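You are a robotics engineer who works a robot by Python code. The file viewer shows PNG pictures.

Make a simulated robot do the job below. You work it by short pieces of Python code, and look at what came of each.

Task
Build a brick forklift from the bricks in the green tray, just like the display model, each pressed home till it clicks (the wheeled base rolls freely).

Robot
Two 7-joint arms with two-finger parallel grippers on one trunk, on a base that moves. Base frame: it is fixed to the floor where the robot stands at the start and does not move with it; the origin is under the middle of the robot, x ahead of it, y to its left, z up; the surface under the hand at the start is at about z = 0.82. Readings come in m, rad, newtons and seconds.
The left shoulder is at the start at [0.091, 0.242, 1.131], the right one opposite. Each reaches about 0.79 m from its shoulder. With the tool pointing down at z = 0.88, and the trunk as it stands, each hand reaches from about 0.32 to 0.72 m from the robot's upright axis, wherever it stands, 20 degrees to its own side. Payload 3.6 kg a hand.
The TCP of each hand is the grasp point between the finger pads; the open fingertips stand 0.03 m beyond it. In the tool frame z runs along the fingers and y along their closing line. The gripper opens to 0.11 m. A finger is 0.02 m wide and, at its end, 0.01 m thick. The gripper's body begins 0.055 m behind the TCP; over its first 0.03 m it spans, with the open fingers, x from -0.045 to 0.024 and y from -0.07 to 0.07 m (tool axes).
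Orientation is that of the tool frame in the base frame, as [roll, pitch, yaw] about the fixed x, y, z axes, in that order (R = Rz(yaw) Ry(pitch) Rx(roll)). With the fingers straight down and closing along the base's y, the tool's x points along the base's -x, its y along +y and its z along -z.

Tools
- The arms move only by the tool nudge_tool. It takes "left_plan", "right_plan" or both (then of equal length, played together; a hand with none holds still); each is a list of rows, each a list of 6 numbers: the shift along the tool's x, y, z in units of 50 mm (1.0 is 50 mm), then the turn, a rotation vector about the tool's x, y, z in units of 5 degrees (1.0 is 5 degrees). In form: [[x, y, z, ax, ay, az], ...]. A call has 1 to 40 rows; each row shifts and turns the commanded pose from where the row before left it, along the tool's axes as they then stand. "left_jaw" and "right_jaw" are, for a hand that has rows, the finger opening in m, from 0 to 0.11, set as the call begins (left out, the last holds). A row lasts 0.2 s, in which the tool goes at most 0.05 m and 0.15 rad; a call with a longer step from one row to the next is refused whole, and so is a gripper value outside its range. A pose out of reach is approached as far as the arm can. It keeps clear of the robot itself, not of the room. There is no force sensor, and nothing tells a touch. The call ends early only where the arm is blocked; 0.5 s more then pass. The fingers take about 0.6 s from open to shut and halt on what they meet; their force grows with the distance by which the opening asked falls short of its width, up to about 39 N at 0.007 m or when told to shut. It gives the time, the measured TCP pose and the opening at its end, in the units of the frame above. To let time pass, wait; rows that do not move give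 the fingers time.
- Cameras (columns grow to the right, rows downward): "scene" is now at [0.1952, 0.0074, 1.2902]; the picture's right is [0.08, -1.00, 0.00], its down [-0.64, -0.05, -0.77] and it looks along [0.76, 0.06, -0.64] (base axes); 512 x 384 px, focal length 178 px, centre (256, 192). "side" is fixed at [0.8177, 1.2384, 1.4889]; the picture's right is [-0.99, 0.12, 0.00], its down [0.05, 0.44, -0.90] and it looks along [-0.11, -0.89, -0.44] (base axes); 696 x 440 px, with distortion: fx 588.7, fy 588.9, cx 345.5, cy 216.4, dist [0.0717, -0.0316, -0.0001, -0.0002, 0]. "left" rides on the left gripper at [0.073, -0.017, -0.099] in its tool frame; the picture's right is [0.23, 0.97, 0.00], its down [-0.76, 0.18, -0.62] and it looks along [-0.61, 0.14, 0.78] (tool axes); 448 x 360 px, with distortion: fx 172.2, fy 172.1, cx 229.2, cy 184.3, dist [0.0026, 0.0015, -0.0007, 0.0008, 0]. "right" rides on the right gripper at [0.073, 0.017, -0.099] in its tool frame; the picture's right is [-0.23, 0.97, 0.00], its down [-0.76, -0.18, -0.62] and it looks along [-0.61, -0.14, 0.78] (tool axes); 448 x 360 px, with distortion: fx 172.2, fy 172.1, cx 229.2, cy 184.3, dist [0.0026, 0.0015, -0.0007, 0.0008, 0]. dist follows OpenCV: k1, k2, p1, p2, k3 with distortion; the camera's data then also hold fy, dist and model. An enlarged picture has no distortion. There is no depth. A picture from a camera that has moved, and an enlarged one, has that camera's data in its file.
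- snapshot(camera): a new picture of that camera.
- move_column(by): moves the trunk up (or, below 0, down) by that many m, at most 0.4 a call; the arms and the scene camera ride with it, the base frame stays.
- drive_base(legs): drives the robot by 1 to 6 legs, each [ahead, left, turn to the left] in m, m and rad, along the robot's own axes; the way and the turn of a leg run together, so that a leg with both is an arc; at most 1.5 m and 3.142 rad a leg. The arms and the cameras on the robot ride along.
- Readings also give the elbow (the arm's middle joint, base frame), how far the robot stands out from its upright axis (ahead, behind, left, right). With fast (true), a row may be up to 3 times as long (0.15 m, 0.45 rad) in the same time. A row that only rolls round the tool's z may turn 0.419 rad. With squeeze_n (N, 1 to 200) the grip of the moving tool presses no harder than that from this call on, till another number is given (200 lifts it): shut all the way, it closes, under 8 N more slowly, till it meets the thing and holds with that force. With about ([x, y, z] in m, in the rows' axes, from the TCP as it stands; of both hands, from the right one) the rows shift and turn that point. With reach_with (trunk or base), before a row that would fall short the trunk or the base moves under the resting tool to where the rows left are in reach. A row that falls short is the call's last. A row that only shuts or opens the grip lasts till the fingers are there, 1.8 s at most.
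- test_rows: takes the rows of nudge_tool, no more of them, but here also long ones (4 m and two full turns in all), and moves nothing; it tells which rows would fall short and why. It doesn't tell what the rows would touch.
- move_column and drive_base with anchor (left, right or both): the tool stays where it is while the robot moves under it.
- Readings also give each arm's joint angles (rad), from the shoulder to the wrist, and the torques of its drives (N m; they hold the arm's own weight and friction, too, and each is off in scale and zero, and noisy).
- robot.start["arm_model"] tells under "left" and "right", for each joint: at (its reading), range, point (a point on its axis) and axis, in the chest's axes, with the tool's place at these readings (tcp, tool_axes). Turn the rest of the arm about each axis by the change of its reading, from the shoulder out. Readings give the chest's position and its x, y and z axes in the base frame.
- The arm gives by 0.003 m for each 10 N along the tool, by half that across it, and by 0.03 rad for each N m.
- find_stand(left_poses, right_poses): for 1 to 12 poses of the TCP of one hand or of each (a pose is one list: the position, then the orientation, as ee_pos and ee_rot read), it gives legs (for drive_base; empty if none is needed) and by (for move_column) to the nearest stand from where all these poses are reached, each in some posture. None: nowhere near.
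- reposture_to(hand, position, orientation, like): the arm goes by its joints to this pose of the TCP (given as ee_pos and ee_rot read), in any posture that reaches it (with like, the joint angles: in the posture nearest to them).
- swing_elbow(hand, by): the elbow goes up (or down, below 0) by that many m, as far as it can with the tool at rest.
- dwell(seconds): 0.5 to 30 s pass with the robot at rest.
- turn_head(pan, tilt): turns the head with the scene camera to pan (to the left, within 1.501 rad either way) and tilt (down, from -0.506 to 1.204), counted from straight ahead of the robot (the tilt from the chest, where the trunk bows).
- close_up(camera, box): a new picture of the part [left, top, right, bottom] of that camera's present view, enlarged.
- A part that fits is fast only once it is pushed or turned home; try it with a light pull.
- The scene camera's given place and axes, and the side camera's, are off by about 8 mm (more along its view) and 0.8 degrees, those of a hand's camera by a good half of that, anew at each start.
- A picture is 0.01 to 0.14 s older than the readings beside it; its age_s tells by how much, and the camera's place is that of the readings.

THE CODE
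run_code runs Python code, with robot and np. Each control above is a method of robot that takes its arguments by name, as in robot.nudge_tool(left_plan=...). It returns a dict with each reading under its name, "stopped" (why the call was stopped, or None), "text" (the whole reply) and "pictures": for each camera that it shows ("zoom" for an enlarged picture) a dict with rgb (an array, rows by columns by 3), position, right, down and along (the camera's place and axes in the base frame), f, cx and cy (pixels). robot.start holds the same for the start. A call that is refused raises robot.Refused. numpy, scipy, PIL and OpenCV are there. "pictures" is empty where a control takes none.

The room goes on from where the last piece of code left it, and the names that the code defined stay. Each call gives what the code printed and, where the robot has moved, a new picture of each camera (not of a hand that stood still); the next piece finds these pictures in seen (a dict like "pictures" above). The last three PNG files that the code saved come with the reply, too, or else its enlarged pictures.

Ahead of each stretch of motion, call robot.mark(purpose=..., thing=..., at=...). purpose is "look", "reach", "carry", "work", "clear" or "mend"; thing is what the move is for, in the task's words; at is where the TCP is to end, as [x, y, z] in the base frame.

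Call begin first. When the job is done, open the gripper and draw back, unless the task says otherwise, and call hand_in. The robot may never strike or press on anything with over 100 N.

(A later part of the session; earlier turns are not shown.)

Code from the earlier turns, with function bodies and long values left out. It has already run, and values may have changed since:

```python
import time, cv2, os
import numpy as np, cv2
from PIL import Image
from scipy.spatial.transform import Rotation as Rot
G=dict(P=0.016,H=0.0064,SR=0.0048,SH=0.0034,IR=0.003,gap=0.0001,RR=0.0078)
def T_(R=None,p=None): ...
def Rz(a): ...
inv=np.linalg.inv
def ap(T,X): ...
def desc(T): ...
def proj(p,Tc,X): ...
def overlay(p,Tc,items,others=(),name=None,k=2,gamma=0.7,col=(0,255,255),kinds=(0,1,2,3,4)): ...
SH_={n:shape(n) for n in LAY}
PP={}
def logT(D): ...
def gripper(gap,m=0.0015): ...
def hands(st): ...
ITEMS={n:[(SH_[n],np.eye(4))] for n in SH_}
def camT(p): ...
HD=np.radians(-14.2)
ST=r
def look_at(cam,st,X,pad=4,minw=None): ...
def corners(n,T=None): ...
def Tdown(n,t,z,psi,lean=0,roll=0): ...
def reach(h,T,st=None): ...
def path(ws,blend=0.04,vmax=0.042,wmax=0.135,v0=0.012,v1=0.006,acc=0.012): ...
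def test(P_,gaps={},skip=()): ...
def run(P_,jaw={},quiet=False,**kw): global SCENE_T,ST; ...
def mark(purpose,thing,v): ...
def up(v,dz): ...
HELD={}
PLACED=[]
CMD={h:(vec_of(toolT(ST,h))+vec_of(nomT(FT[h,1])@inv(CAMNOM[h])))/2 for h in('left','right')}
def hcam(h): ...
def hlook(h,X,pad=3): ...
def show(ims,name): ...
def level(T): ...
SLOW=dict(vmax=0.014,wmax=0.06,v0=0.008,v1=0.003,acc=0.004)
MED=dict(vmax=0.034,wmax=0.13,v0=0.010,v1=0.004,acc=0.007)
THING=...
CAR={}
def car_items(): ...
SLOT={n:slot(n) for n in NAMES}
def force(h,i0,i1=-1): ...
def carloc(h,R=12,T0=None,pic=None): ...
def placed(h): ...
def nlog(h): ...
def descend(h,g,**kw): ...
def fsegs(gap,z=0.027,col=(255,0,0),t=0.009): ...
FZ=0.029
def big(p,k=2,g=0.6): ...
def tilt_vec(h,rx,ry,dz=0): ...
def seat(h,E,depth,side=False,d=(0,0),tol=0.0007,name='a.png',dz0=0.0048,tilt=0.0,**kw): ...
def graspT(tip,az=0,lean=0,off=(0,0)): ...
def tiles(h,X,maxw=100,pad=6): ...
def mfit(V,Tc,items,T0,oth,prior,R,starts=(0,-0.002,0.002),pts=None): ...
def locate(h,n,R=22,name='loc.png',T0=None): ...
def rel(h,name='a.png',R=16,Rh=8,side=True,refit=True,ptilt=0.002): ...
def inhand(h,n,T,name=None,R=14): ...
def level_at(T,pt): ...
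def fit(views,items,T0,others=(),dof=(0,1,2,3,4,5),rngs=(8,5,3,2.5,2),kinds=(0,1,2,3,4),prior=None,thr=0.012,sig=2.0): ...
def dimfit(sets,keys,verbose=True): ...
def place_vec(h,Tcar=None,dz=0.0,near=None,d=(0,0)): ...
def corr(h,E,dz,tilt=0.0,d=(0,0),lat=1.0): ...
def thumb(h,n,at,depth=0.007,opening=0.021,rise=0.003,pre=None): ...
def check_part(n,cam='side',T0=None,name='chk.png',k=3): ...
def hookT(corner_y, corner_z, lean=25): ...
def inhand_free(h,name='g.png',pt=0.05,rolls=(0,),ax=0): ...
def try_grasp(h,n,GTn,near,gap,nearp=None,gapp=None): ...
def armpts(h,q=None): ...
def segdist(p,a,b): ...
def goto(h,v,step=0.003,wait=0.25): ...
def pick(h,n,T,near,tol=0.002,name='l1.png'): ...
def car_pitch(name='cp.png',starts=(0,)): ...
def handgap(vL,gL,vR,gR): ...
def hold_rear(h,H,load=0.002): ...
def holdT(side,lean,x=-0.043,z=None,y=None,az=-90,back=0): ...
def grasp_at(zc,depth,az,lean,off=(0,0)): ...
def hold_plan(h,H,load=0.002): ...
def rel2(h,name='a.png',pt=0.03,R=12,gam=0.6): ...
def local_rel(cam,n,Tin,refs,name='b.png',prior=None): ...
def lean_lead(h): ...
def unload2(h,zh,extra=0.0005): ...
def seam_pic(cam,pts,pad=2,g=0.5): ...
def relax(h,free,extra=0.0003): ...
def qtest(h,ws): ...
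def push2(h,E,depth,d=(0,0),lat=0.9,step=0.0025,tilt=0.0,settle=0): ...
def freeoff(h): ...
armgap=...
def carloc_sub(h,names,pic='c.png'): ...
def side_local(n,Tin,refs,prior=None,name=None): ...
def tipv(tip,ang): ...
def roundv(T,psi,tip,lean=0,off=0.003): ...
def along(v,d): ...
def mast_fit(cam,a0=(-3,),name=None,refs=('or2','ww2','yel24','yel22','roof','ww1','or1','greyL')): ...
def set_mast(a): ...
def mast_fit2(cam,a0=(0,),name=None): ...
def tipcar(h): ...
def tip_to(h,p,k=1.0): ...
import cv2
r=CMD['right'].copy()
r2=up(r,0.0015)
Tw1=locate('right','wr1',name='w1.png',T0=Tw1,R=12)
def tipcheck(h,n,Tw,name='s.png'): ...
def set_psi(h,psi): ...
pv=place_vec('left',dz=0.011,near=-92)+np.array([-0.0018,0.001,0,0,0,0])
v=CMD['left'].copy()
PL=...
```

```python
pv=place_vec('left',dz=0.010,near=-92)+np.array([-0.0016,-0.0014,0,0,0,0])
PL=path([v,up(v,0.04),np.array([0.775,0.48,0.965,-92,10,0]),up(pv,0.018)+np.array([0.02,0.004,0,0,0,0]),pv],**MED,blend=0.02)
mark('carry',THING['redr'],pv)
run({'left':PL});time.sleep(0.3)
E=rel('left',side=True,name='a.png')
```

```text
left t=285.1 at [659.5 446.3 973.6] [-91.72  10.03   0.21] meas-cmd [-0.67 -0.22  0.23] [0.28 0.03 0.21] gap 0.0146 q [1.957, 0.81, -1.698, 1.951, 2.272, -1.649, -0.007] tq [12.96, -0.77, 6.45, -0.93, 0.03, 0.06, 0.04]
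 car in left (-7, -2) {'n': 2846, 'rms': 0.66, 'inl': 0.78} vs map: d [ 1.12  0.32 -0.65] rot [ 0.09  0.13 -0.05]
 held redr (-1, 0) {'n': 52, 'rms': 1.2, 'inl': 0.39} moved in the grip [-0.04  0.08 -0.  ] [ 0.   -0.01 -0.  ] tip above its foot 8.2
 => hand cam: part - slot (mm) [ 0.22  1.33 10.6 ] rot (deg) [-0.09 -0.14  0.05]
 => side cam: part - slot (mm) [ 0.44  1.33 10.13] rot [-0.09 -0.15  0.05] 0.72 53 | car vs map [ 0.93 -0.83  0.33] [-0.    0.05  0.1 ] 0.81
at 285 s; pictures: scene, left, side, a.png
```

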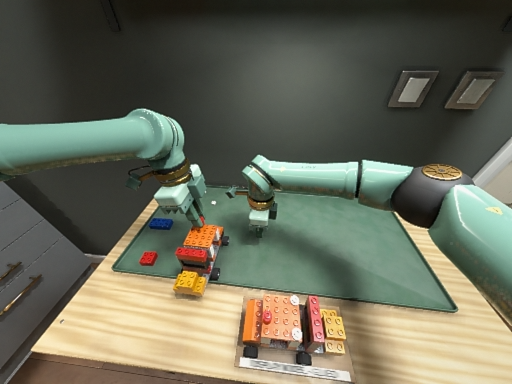

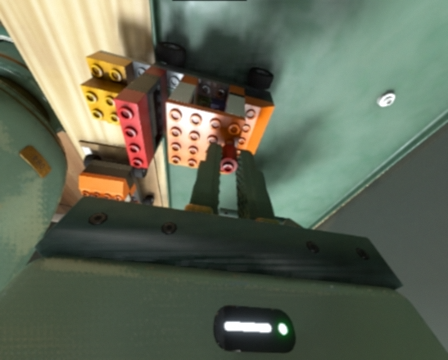

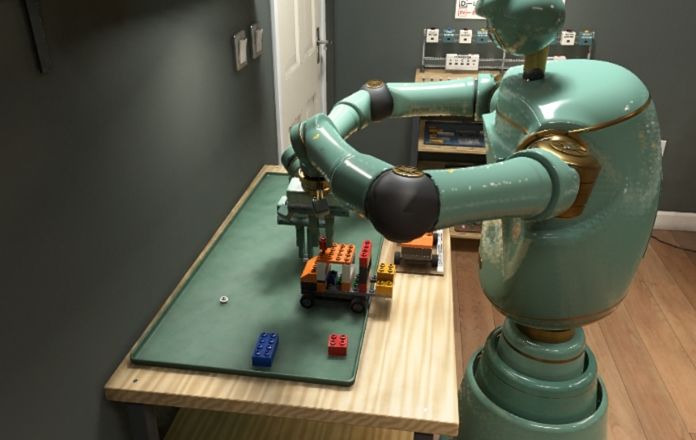

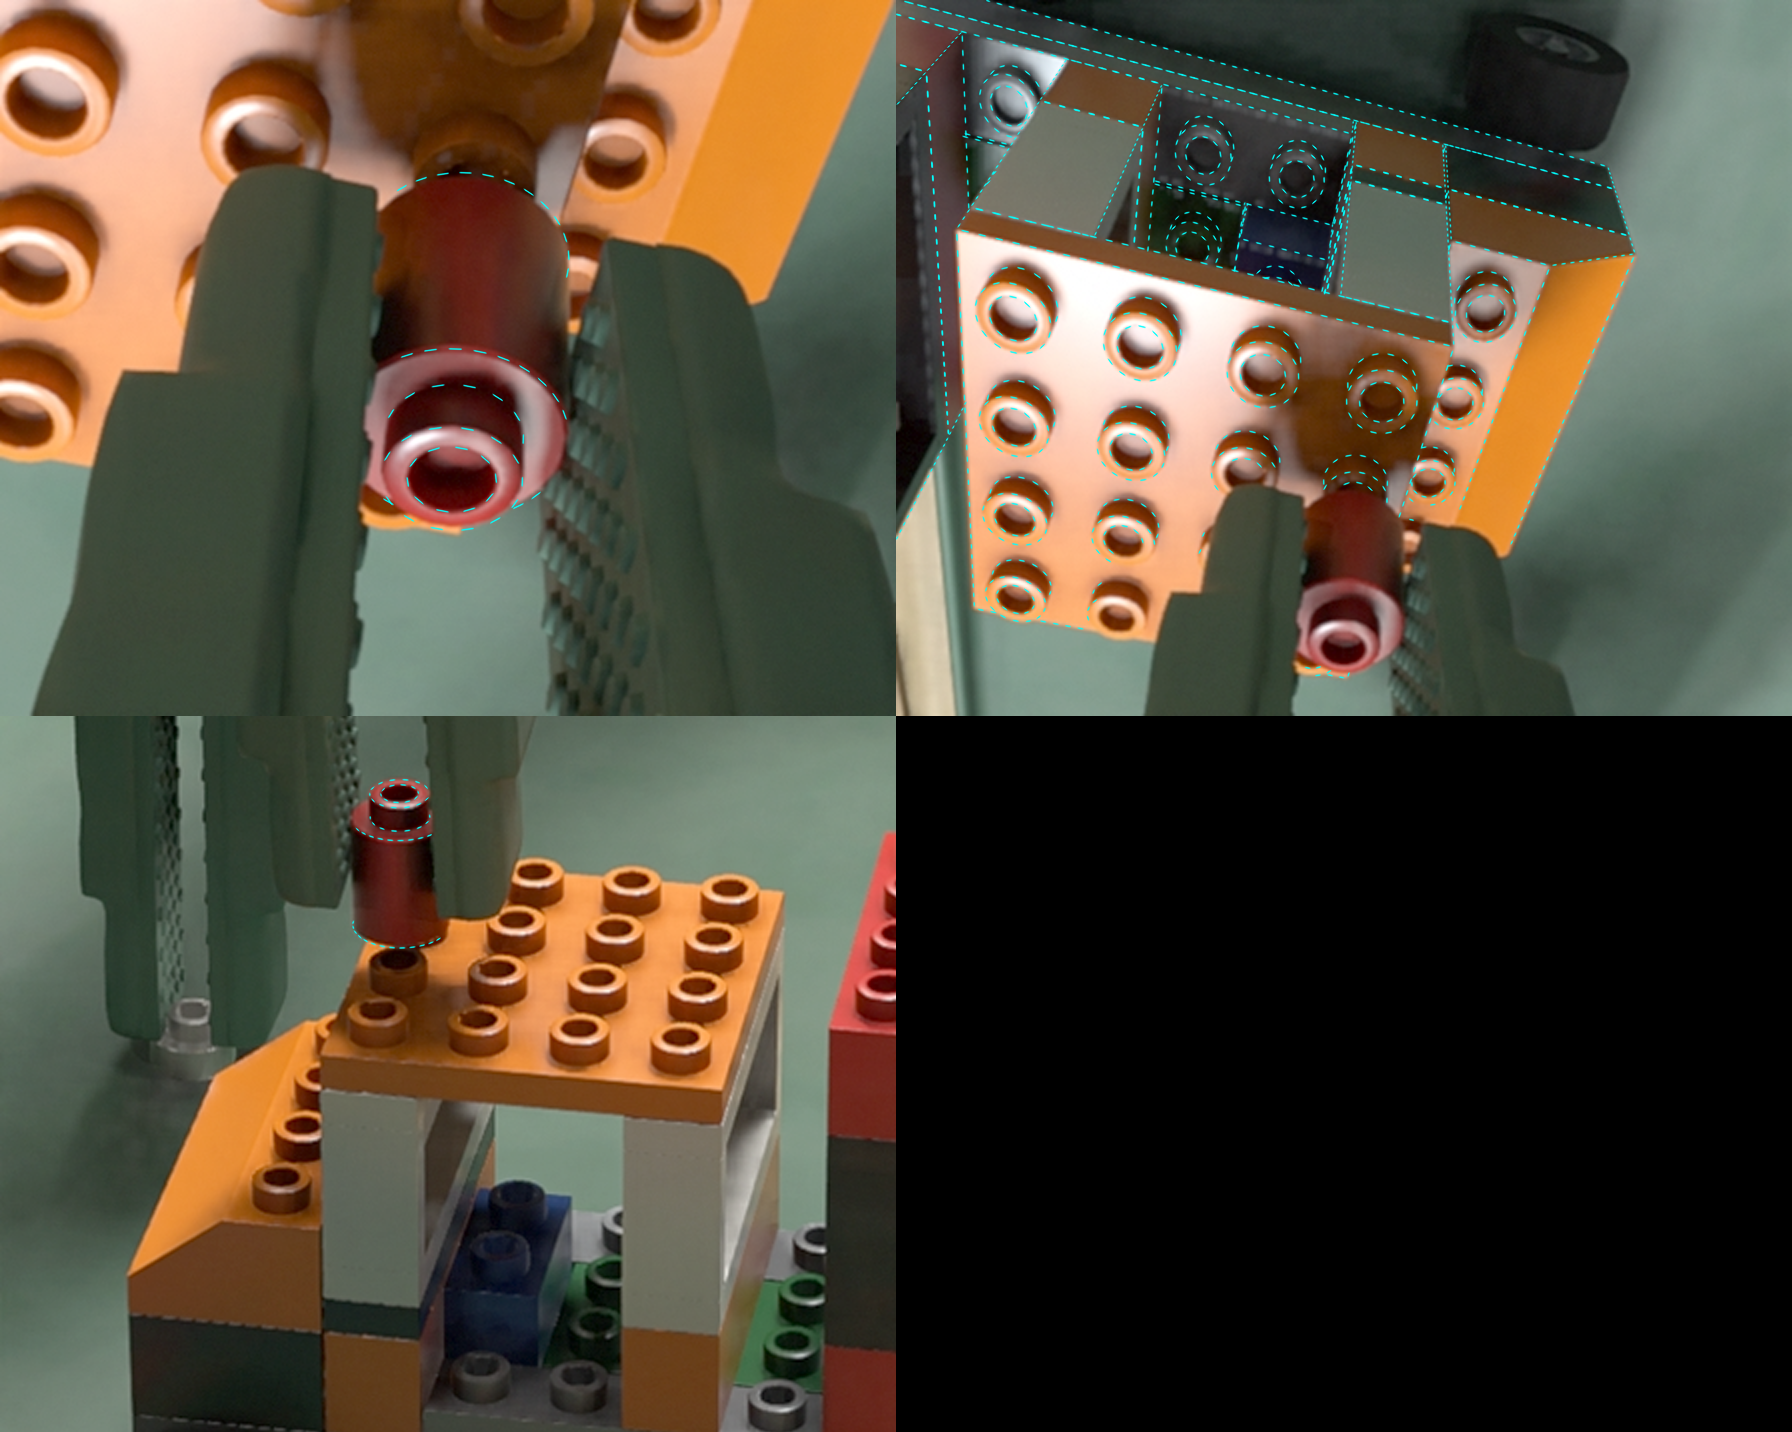

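```python
def rel3(h,name='a.png',Tin=None,n=None,pt=0.01,pp=0.0012,refs=('roof',),upd=True):
    """part n relative to the roof, from the hand camera and the side camera together"""
    if n is None: n=HELD[h][0];Tin=inv(CAR[h])@Tdown(*CMD[h])@HELD[h][1]
    it=[(SH_[m],SLOT[m]) for m in refs];rest=[(SH_[m],SLOT[m]) for m in PLACED if m not in refs and m!=n]+[(SH_['base'],np.eye(4))]
    hs=[(gripper(ST[k+'_finger_gap'],0.0005),inv(CAR[h] if k==h else PP['base'])@Tdown(*CMD[k])) for k in CMD]
    c=Tin[:3,3];X=np.vstack([corners(n,Tin),[[c[0]+a,c[1]+b,0.0704] for a in(-0.018,0.018) for b in(-0.018,0.018)]])
    ph=hlook(h,ap(CAR[h],X),4);Th=inv(CAR[h])@hcam(h);pw=hlook(h,ap(CAR[h],corners('roof',SLOT['roof'])),4)
    occ=hs+rest+[(SH_[n],Tin)]
    T,i1=fit([(ph,Th),(pw,Th)],it,np.eye(4),occ,rngs=(6,4,2.5,2),prior=[0.001]*3+[0.001]*3);Th=inv(T)@Th;Tin=inv(T)@Tin
    ps=look_at('side',ST,ap(PP['base'],corners('roof',SLOT['roof'])+[0,0,0.005]));Ts=inv(PP['base'])@camT(ps)
    T2,i2=fit([(ps,Ts)],it+[(SH_[m],SLOT[m]) for m in('red2',)],T_(None,[0.0009,-0.0008,0.0003]),hs+[(s,t) for s,t in rest if not np.allclose(t,SLOT['red2'])]+[(SH_[n],Tin)],rngs=(6,4,2.5,2),prior=[0.002,0.002,0.0006,0.001,0.002,0.003]);Ts=inv(T2)@Ts
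    o2=hs+[(s,T_(None,[0,0,-0.0006])@t) for s,t in it+rest]
    T1,i3=fit([(ph,Th),(ps,Ts)],ITEMS[n],Tin,o2,rngs=(6,4,2.5,2),prior=[pp]*3+[pt,pt,0.0001])
    S=SLOT[n];rv=logT(inv(level(T1))@T1)[3:];rv=level(T1)[:3,:3]@rv
    E=T_(Rot.from_rotvec(rv).as_matrix(),T1[:3,3]-S[:3,3])
    print(' => hand+side: part - slot (mm)',np.round(E[:3,3]*1000,2),'tilt',np.round(np.degrees(rv[:2]),2),'| from guess',np.round((T1[:3,3]-Tin[:3,3])*1000,2),i3,i1['inl'],i2['inl'])
    if name:
        b=overlay(ps,Ts,[(SH_[n],T1)]+it,hs+rest,k=4);uv=(proj(ps,Ts,T1[:3,3][None])[0]*4).astype(int);b=np.array(b);x0=int(np.clip(uv[0]-448,0,b.shape[1]-896));y0=int(np.clip(uv[1]-450,0,b.shape[0]-720))
        show([np.array(overlay(ph,Th,[(SH_[n],T1)]+it,hs+rest,k=2)),b[y0:y0+720,x0:x0+896]],name)
    return E
E3=rel3('left',name='b.png')
```

```text
=> hand+side: part - slot (mm) [0.1  2.29 9.57] tilt [-0.03 -0.18] | from guess [-0.14  0.98 -0.99] {'n': 101, 'rms': 0.76, 'inl': 0.6} 0.75 0.88
at 285 s; pictures: b.png
```

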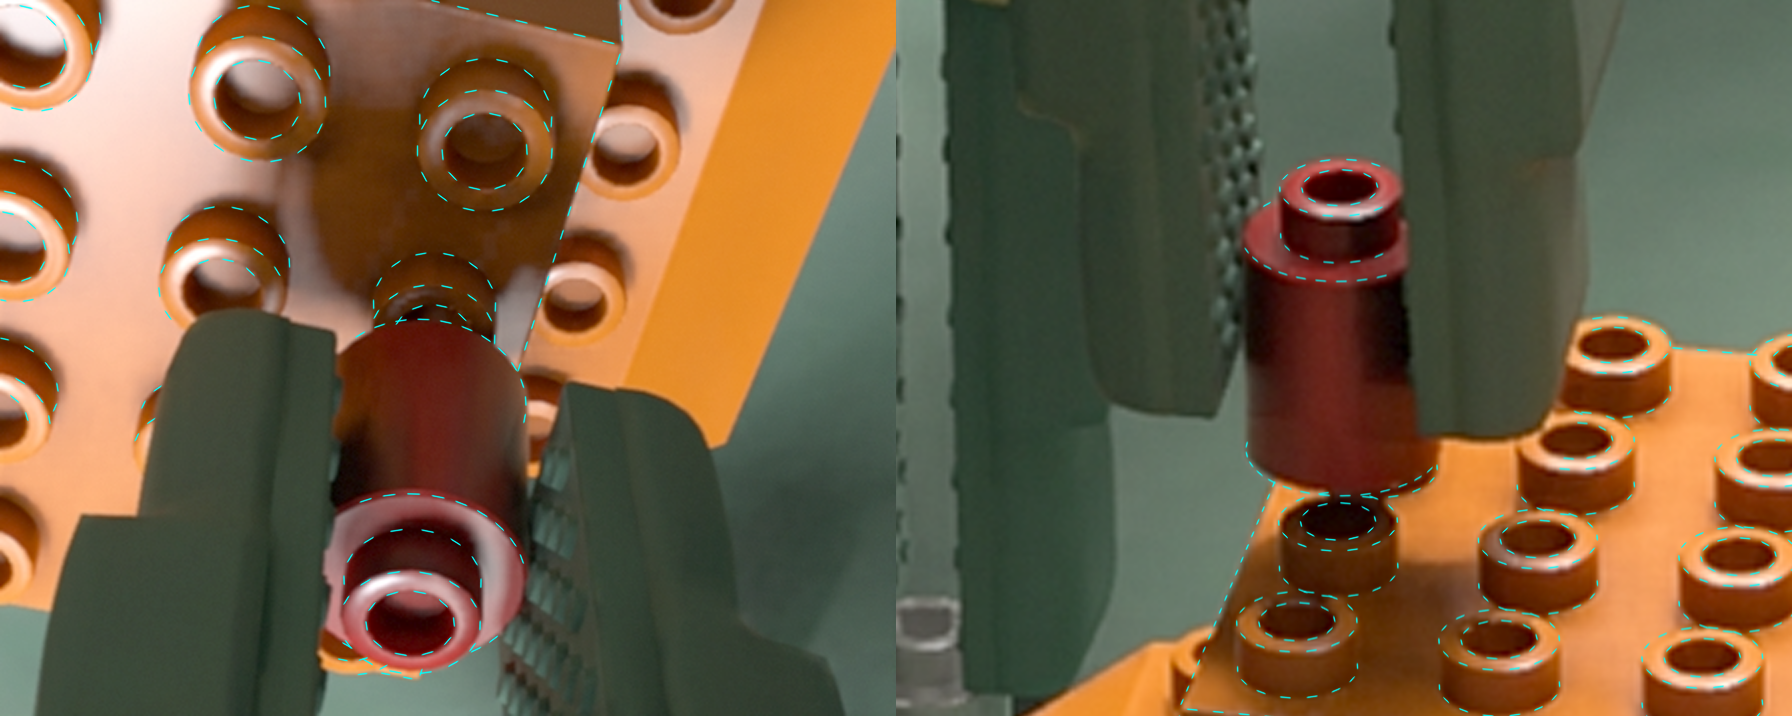

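```python
def sethold(h,E):
    n,Th=HELD[h];Tt=Tdown(*CMD[h]);T=inv(CAR[h])@Tt@Th;T[:3,3]=SLOT[n][:3,3]+E[:3,3];HELD[h]=(n,inv(Tt)@CAR[h]@T)
sethold('left',E3);print(desc(HELD['left'][1]))
E3[:3,:3]=np.eye(3)
v=corr('left',E3,0.0050,lat=0.92);goto('left',v,step=0.003)
carloc('left');E3=rel3('left',name='b.png')
```

```text
p(mm)=[ 0.67  0.15 38.23] rpy=[ 1.7001e+02 -2.0000e-02 -9.0180e+01]
 car in left (-4, -1) {'n': 2815, 'rms': 0.67, 'inl': 0.78} vs map: d [ 0.93 -0.05 -0.36] rot [ 0.11  0.18 -0.05]
 => hand+side: part - slot (mm) [0.15 0.58 4.68] tilt [-0.04 -0.21] | from guess [-0.04  0.06  0.  ] {'n': 103, 'rms': 0.7, 'inl': 0.68} 0.78 0.87
at 286 s; pictures: scene, left, side, b.png
```

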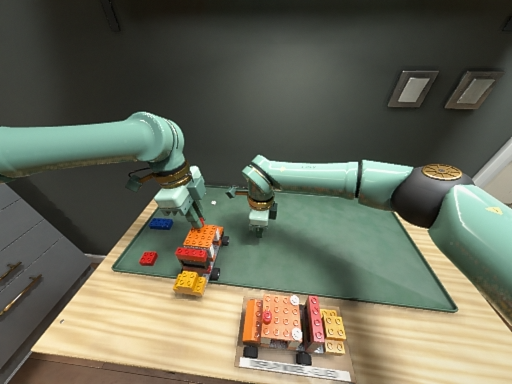

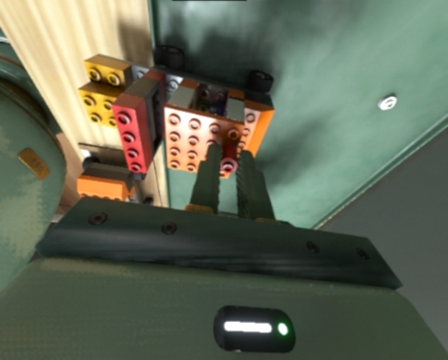

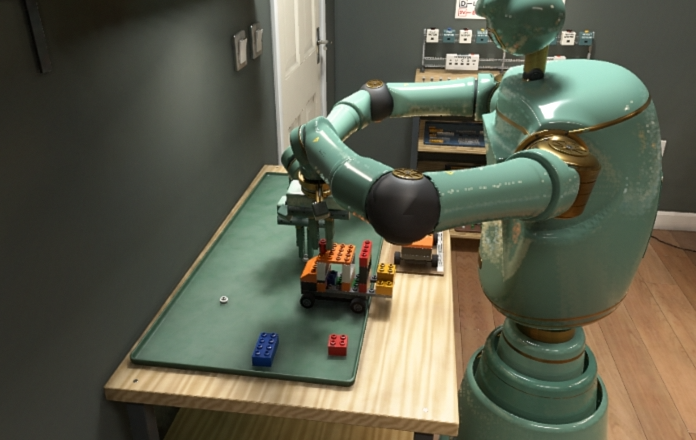

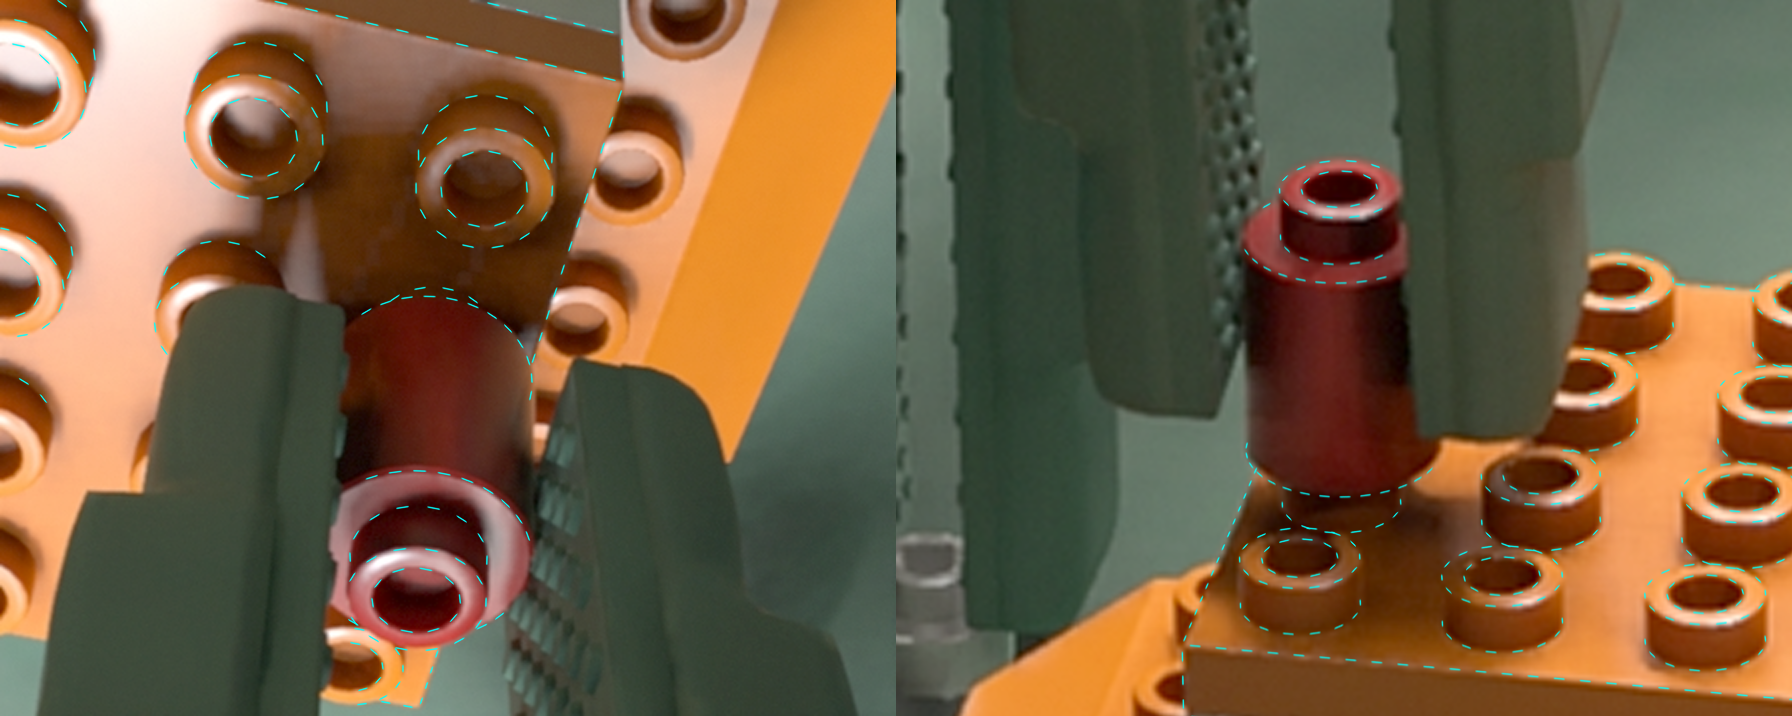

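```python
freeL=freeoff('left');E3[:3,:3]=np.eye(3)
zh=push2('left',E3,-0.0035,settle=1,lat=0.8);time.sleep(0.2)
carloc('left');E3=rel3('left',name='b.png')
```

```text
left t=287.3 at [658.6 448.5 969.1] [-91.89  10.31  -0.21] meas-cmd [-1.81 -0.33  8.48] [ 0.11  0.32 -0.2 ] gap 0.0146 q [1.937, 0.822, -1.695, 1.953, 2.251, -1.637, -0.023] tq [7.03, -1.22, 2.5, 0.22, -0.18, -0.14, 0.11]
force [-0.2  2.1 15.3]
 car in left (-9, -1) {'n': 2836, 'rms': 0.68, 'inl': 0.77} vs map: d [ 1.6   0.49 -7.78] rot [-0.19 -0.12 -0.07]
 => hand+side: part - slot (mm) [-0.28 -0.54  3.98] tilt [0.23 0.15] | from guess [-0.06  0.08 -0.05] {'n': 101, 'rms': 0.68, 'inl': 0.68} 0.76 0.88
at 287 s; pictures: scene, side, b.png
```

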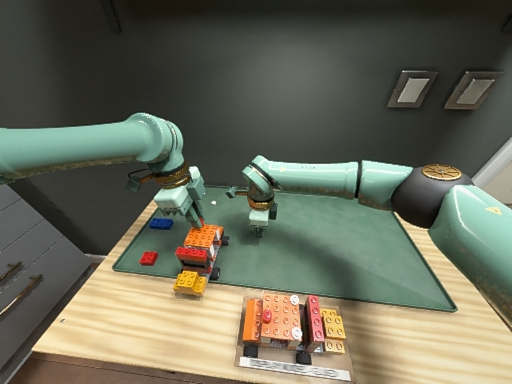

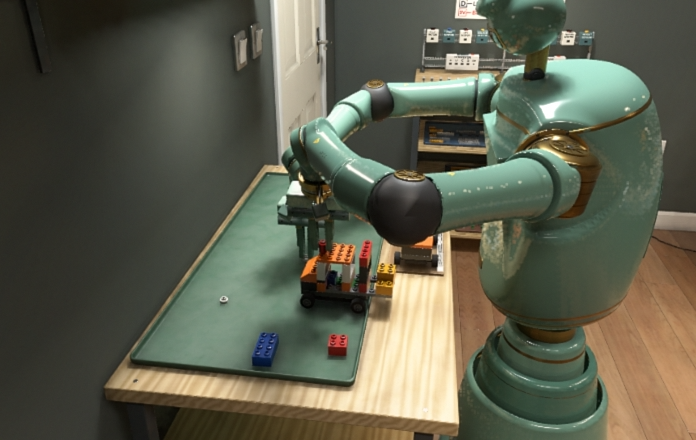

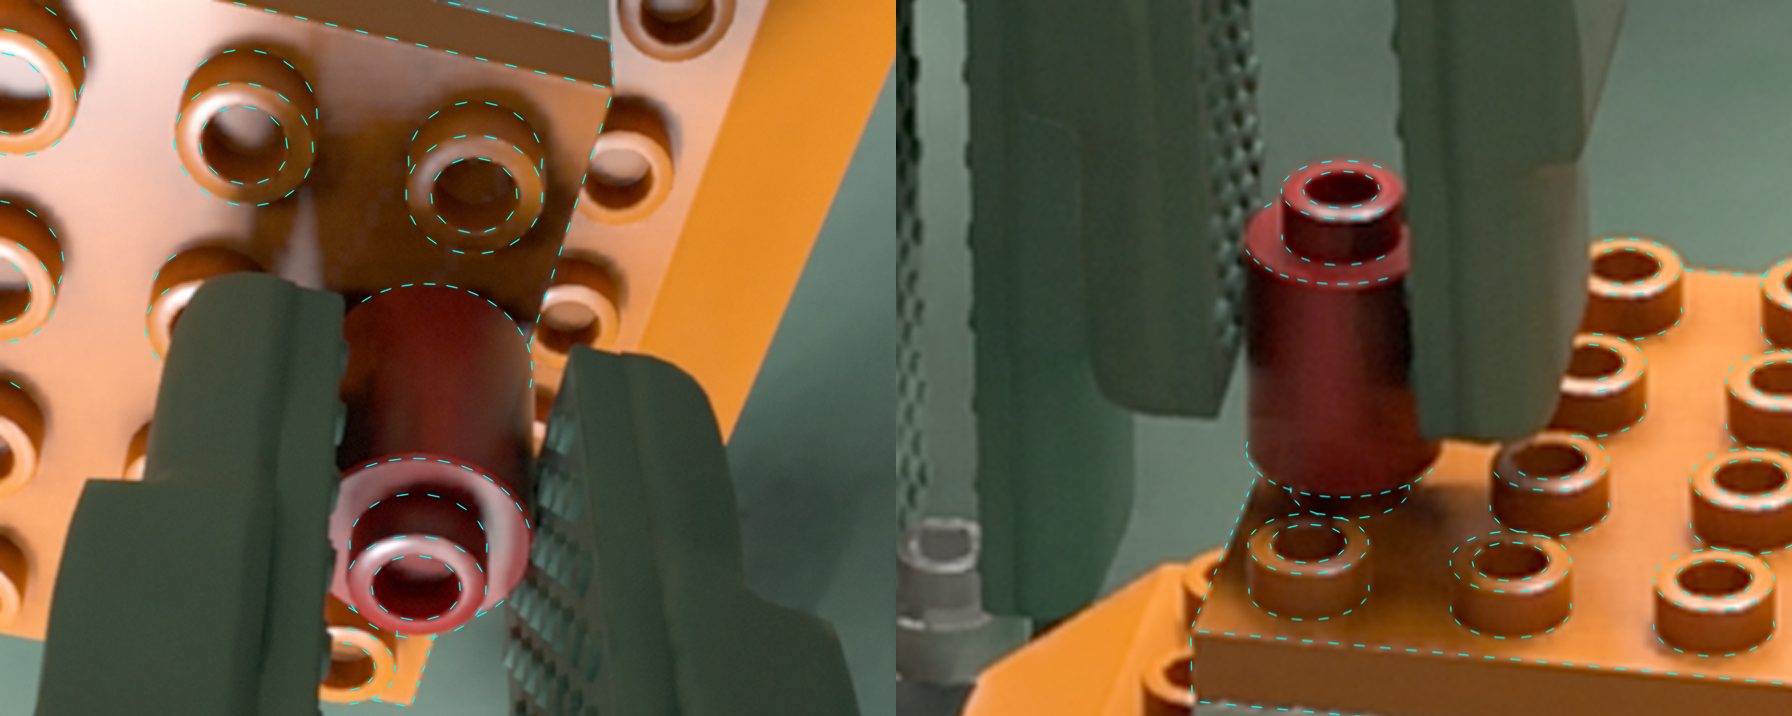

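```python
v=CMD['left'].copy();vh=zh.copy();vh[2]+=0.0050
d=Rz(-HD)@CAR['left'][:3,:3]@np.array([0.0002,0.0004,0]);vh2=vh.copy();vh2[:2]+=d[:2]
mark('mend',THING['redr'],zh)
run({'left':[(v+vh)/2,vh,vh2]},quiet=True);time.sleep(0.3)
carloc('left');E3=rel3('left',name='b.png');print(freeoff('left'),freeL)
```

```text
car in left (-12, 0) {'n': 2862, 'rms': 0.67, 'inl': 0.78} vs map: d [1.69 1.08 0.13] rot [ 0.1   0.15 -0.03]
 => hand+side: part - slot (mm) [-0.55 -0.54  4.4 ] tilt [-0.06 -0.11] | from guess [-0.07  0.17 -0.16] {'n': 100, 'rms': 0.69, 'inl': 0.65} 0.75 0.89
[ 0.88572875  1.72902634 -0.22019563] [-1.83372763 -0.00285711  1.09822602]
at 288 s; pictures: scene, side, b.png
```

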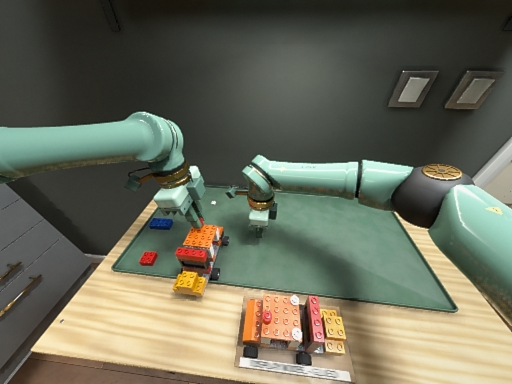

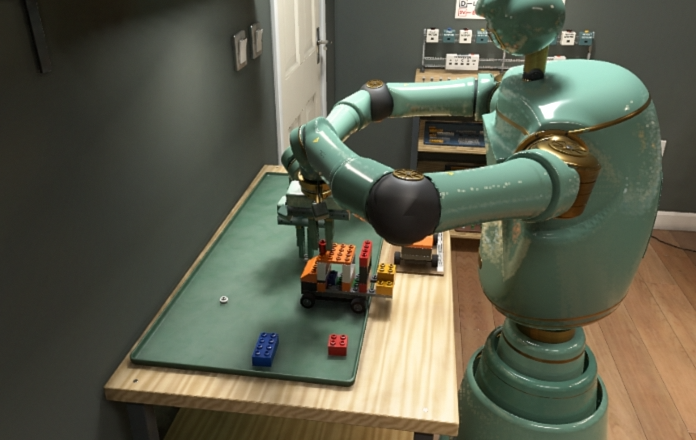

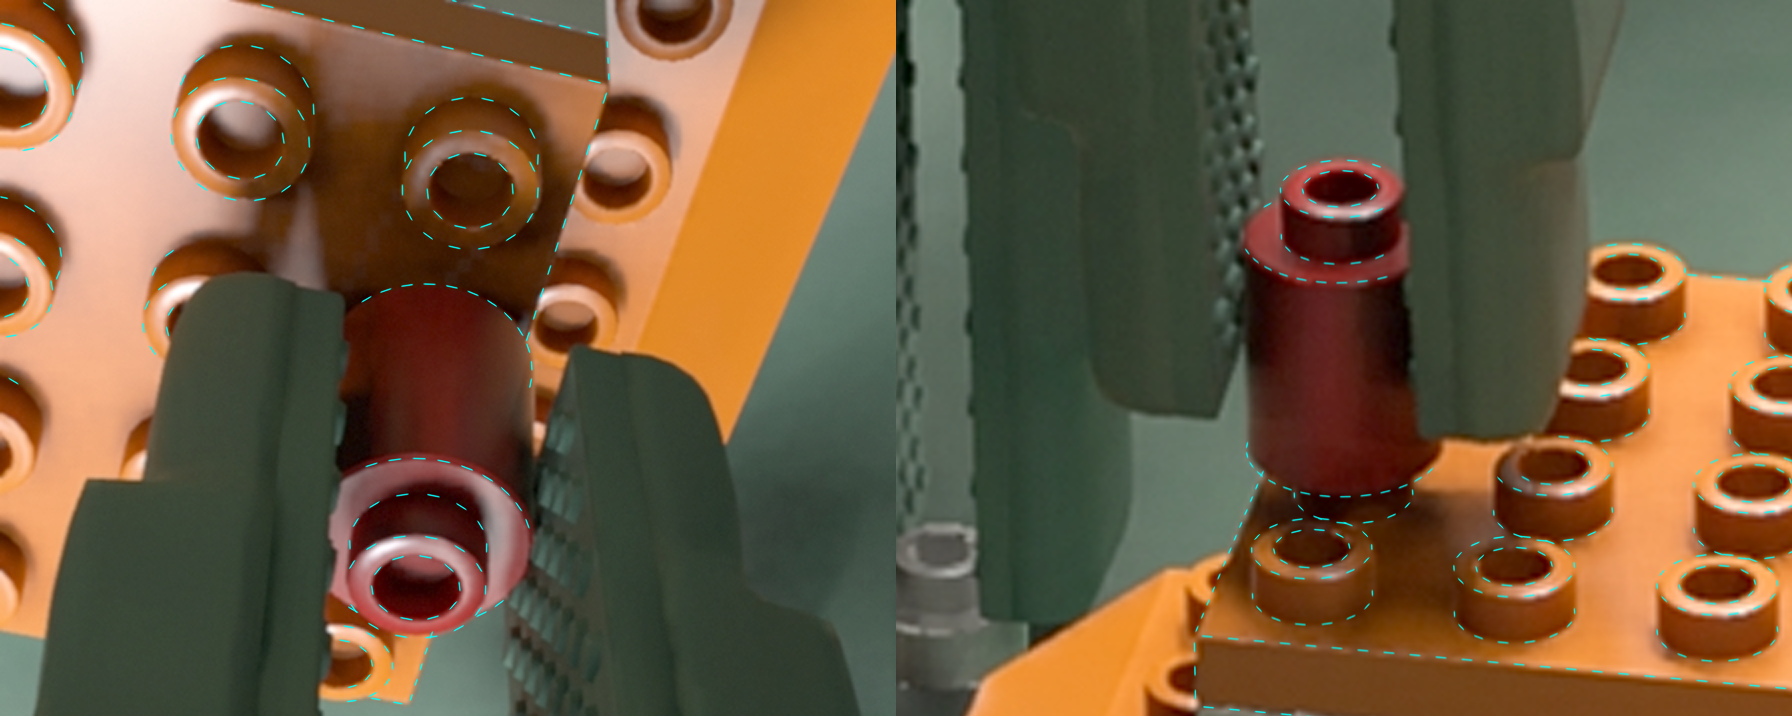

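```python
E3[:3,:3]=np.eye(3);v=corr('left',E3,0.0045,d=(0,0.0001),lat=0.9)
run({'left':[v,v]},quiet=True);time.sleep(0.3)
carloc('left');E3=rel3('left',name='b.png');print(freeoff('left'))
```

```text
car in left (-9, 1) {'n': 2827, 'rms': 0.66, 'inl': 0.78} vs map: d [ 1.9   0.67 -0.4 ] rot [ 0.13  0.16 -0.04]
 => hand+side: part - slot (mm) [-0.26  0.45  5.15] tilt [-0.08 -0.17] | from guess [-0.06  0.08 -0.03] {'n': 104, 'rms': 0.72, 'inl': 0.64} 0.77 0.89
[-0.12230587  0.97606864  0.68205627]
at 289 s; pictures: scene, side, b.png
```

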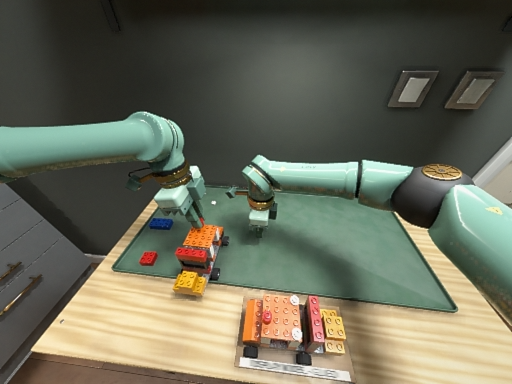

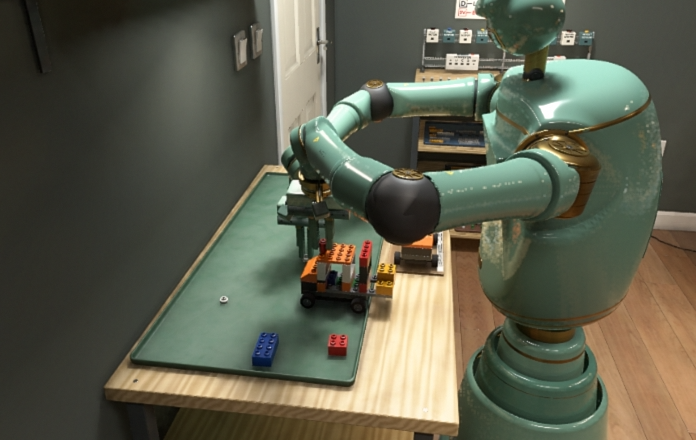

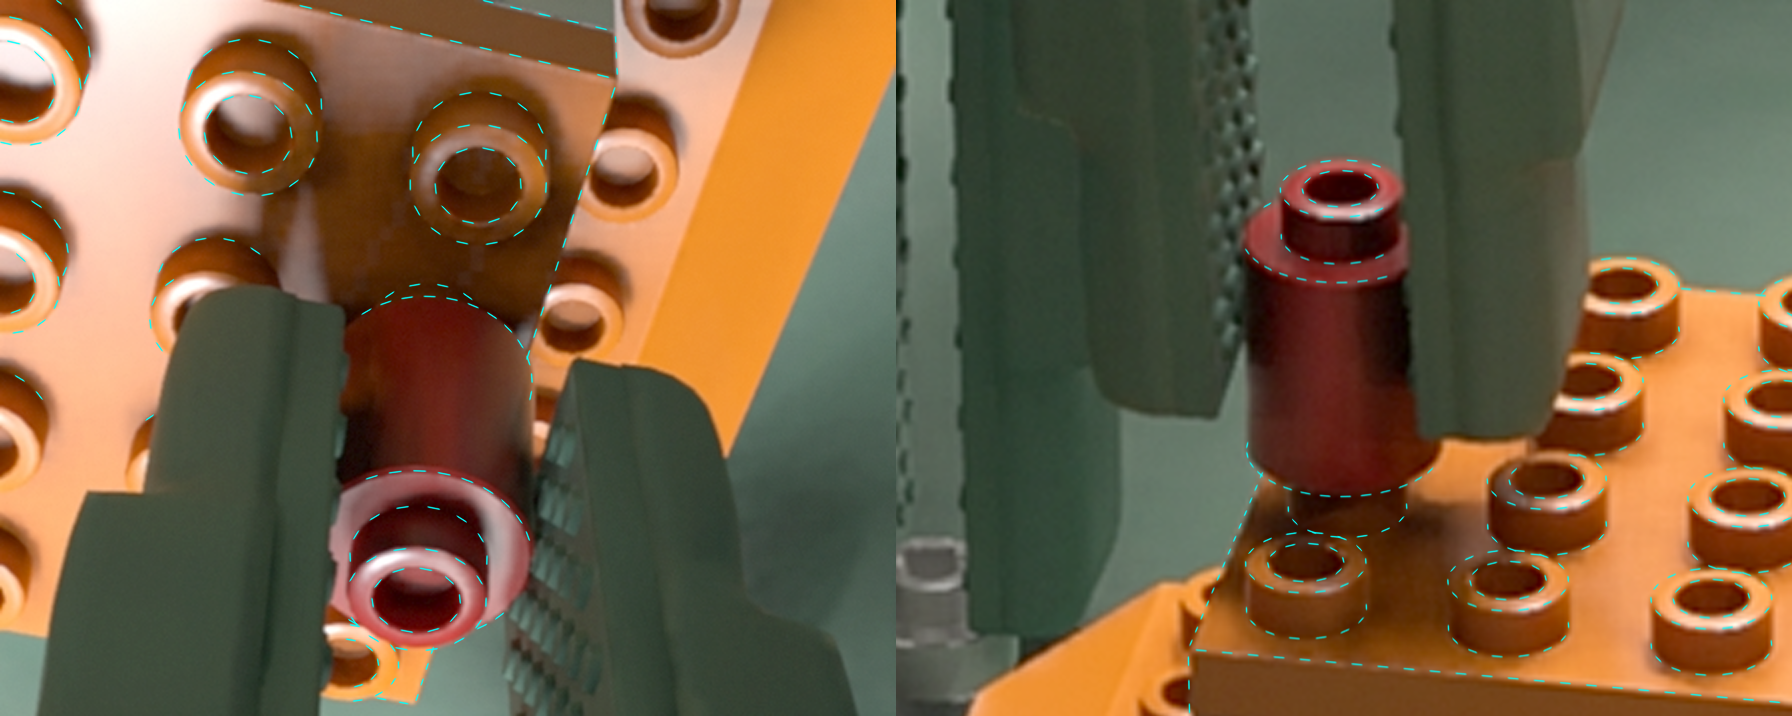

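```python
E3[:3,:3]=np.eye(3);v0=CMD['left'].copy();v=corr('left',E3,0.0018,d=(0,0.00025),lat=0.9)
run({'left':[v0+(v-v0)*s for s in(0.35,0.7,1,1)]},quiet=True);time.sleep(0.3)
carloc('left');E3=rel3('left',name='b.png');print(freeoff('left'))
```

```text
car in left (-11, -1) {'n': 2837, 'rms': 0.68, 'inl': 0.77} vs map: d [ 1.98  0.62 -1.53] rot [ 0.1   0.12 -0.15]
 => hand+side: part - slot (mm) [-0.07  0.22  2.9 ] tilt [-0.1  -0.04] | from guess [-0.09  0.11 -0.1 ] {'n': 101, 'rms': 0.69, 'inl': 0.64} 0.78 0.88
[-1.1352997   0.78551079  0.83090607]
at 289 s; pictures: scene, side, b.png
```

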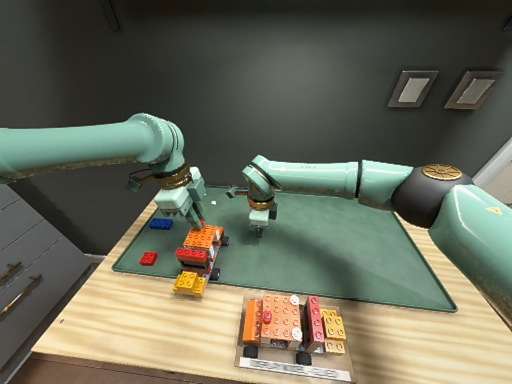

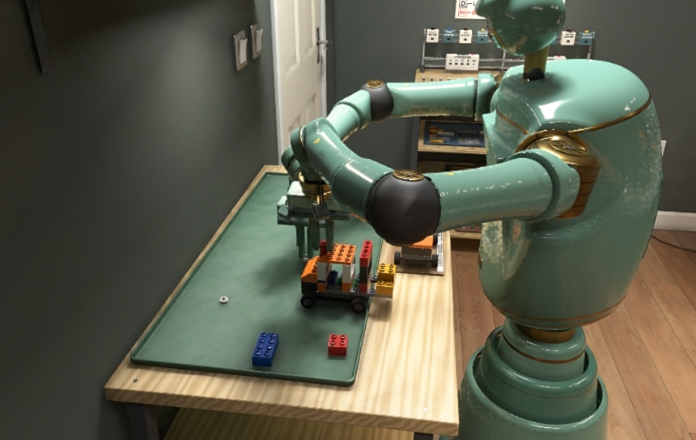

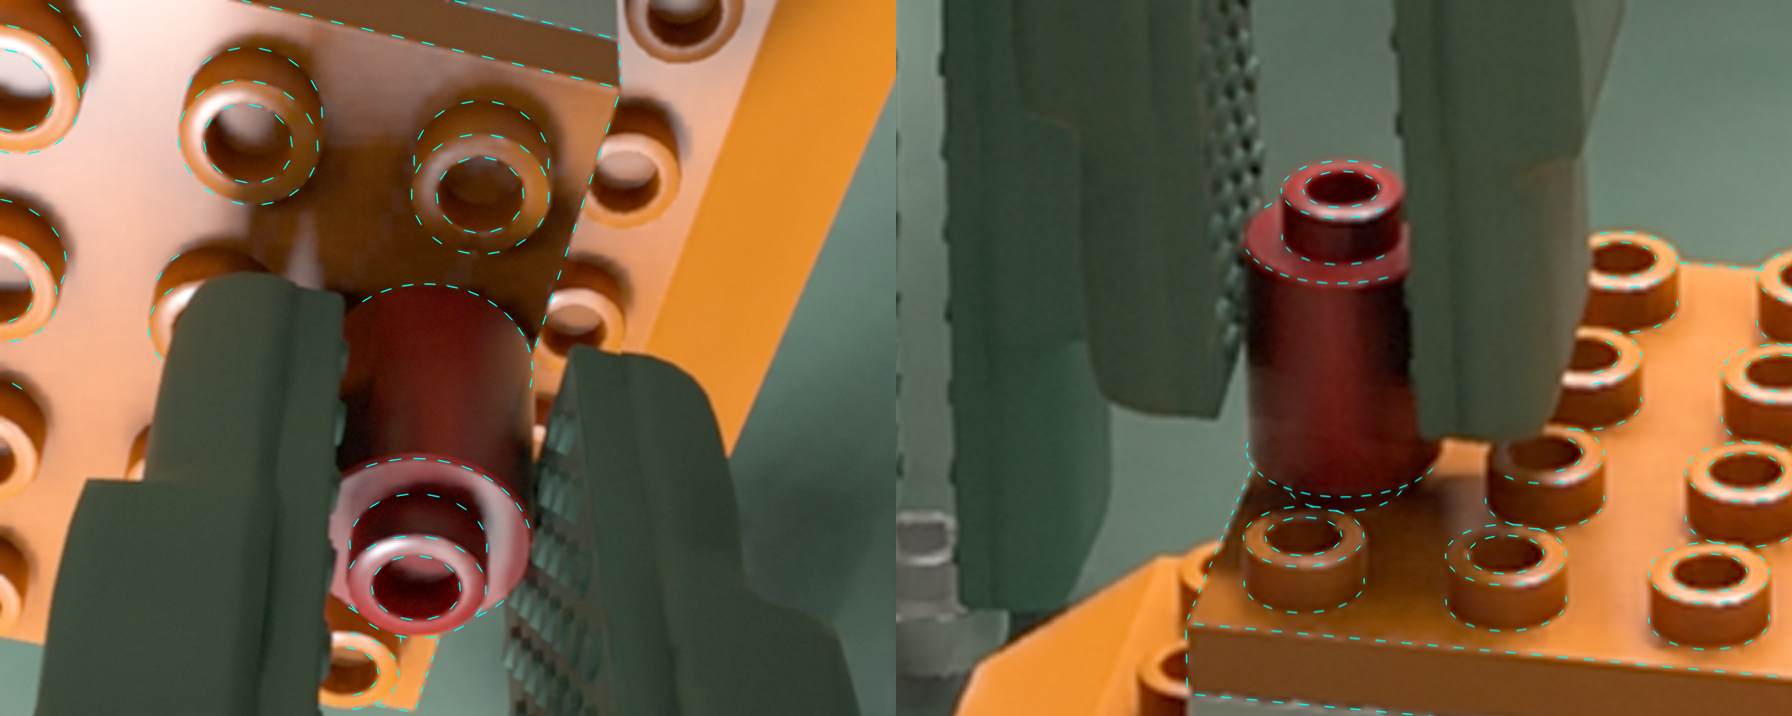

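```python
freeL=freeoff('left');v=CMD['left'].copy();zh=up(v,-0.0020);v2=up(zh,-0.004);v2[:2]+=lean_lead('left')*0.004
mark('work',THING['redr'],zh);i0=nlog('left')
run({'left':[v+(v2-v)*s for s in(1/3,2/3,1,1)]});print('force',force('left',i0));time.sleep(0.2)
carloc('left');E3=rel3('left',name='b.png')
```

```text
left t=290.3 at [659.  447.9 966.4] [-9.195e+01  9.970e+00  3.000e-02] meas-cmd [-0.51 -0.05  6.53] [ 0.05 -0.02  0.04] gap 0.0146 q [1.93, 0.819, -1.698, 1.958, 2.241, -1.634, -0.016] tq [10.69, -0.85, 4.57, -0.45, -0.06, -0.12, 0.08]
force [-0.7  0.7  4.4]
 car in left (-11, 0) {'n': 2807, 'rms': 0.64, 'inl': 0.78} vs map: d [ 2.1   0.88 -4.36] rot [ 0.06  0.02 -0.16]
 => hand+side: part - slot (mm) [-0.09  0.24 -0.24] tilt [-0.06  0.08] | from guess [-0.12  0.1  -0.06] {'n': 96, 'rms': 0.7, 'inl': 0.62} 0.77 0.89
at 290 s; pictures: scene, left, side, b.png
```

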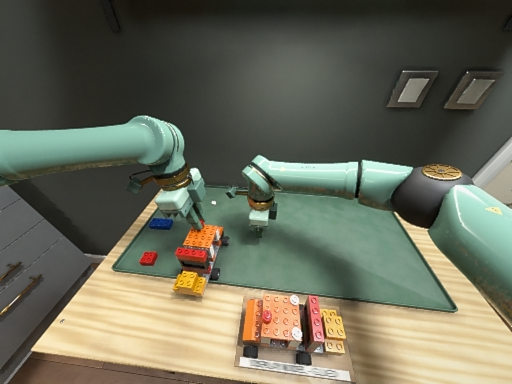

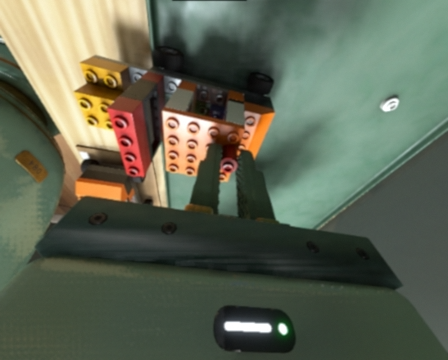

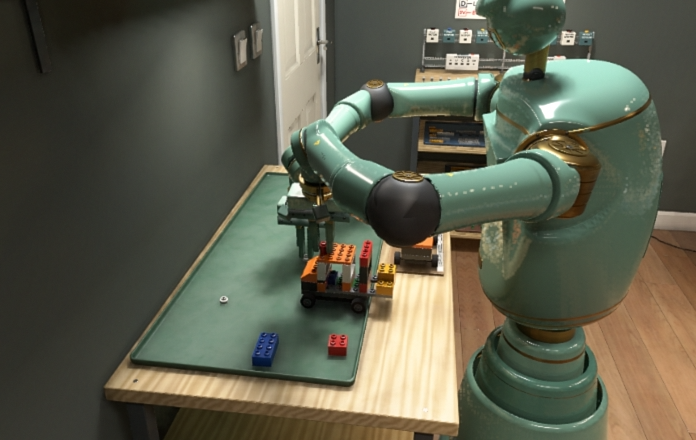

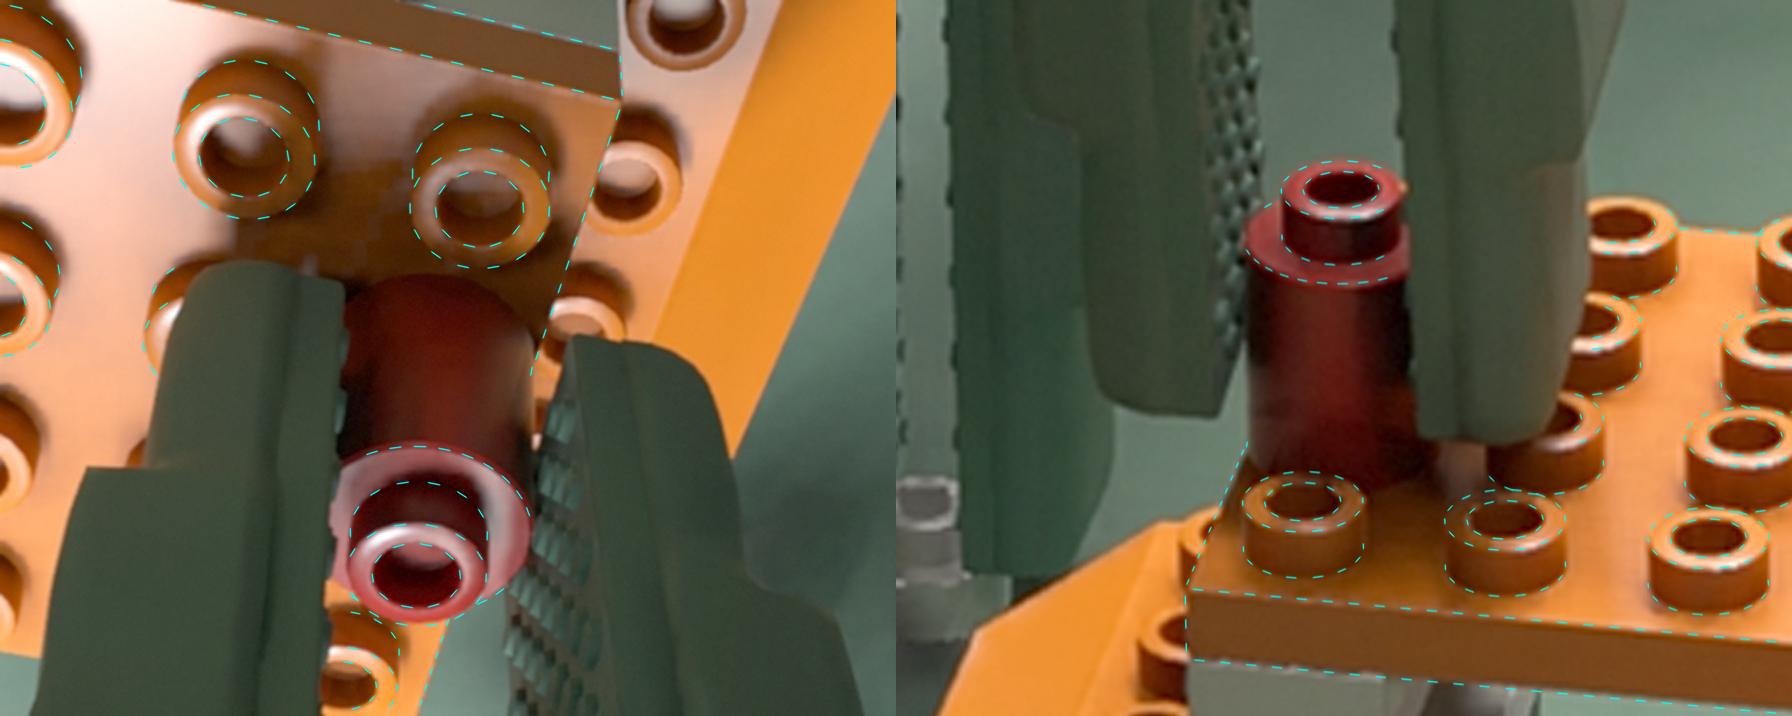

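```python
mark('clear',THING['redr'],up(zh,0.024))
v=CMD['left'].copy();vz=up(zh,-0.0005)
run({'left':[(v+vz)/2,vz]},quiet=True);placed('left')
u=up(zh,0.022)+np.array([0,0.002,0,0,0,0])
run({'left':[vz,vz,up(zh,0.001)]+path([up(zh,0.001),u],**SLOW)},{'left':0.022});time.sleep(0.2)
carloc('left');E3=rel3('left',name='b.png',n='redr',Tin=SLOT['redr'],pt=0.03)
```

```text
left t=292.8 at [658.1 449.6 987.4] [-91.89   9.97   0.15] meas-cmd [-1.35 -0.75  1.53] [ 0.11 -0.02  0.15] gap 0.0222 q [1.983, 0.82, -1.688, 1.951, 2.313, -1.681, -0.003] tq [13.85, -1.33, 6.52, -1.16, 0.04, 0.02, 0.04]
 car in left (-10, -1) {'n': 2993, 'rms': 0.66, 'inl': 0.77} vs map: d [ 1.72  0.21 -1.07] rot [ 0.07  0.16 -0.18]
 => hand+side: part - slot (mm) [-0.06  0.19 -0.14] tilt [0.01 0.03] | from guess [-0.08  0.26 -0.22] {'n': 138, 'rms': 0.73, 'inl': 0.67} 0.79 0.89
at 293 s; pictures: scene, left, side, b.png
```

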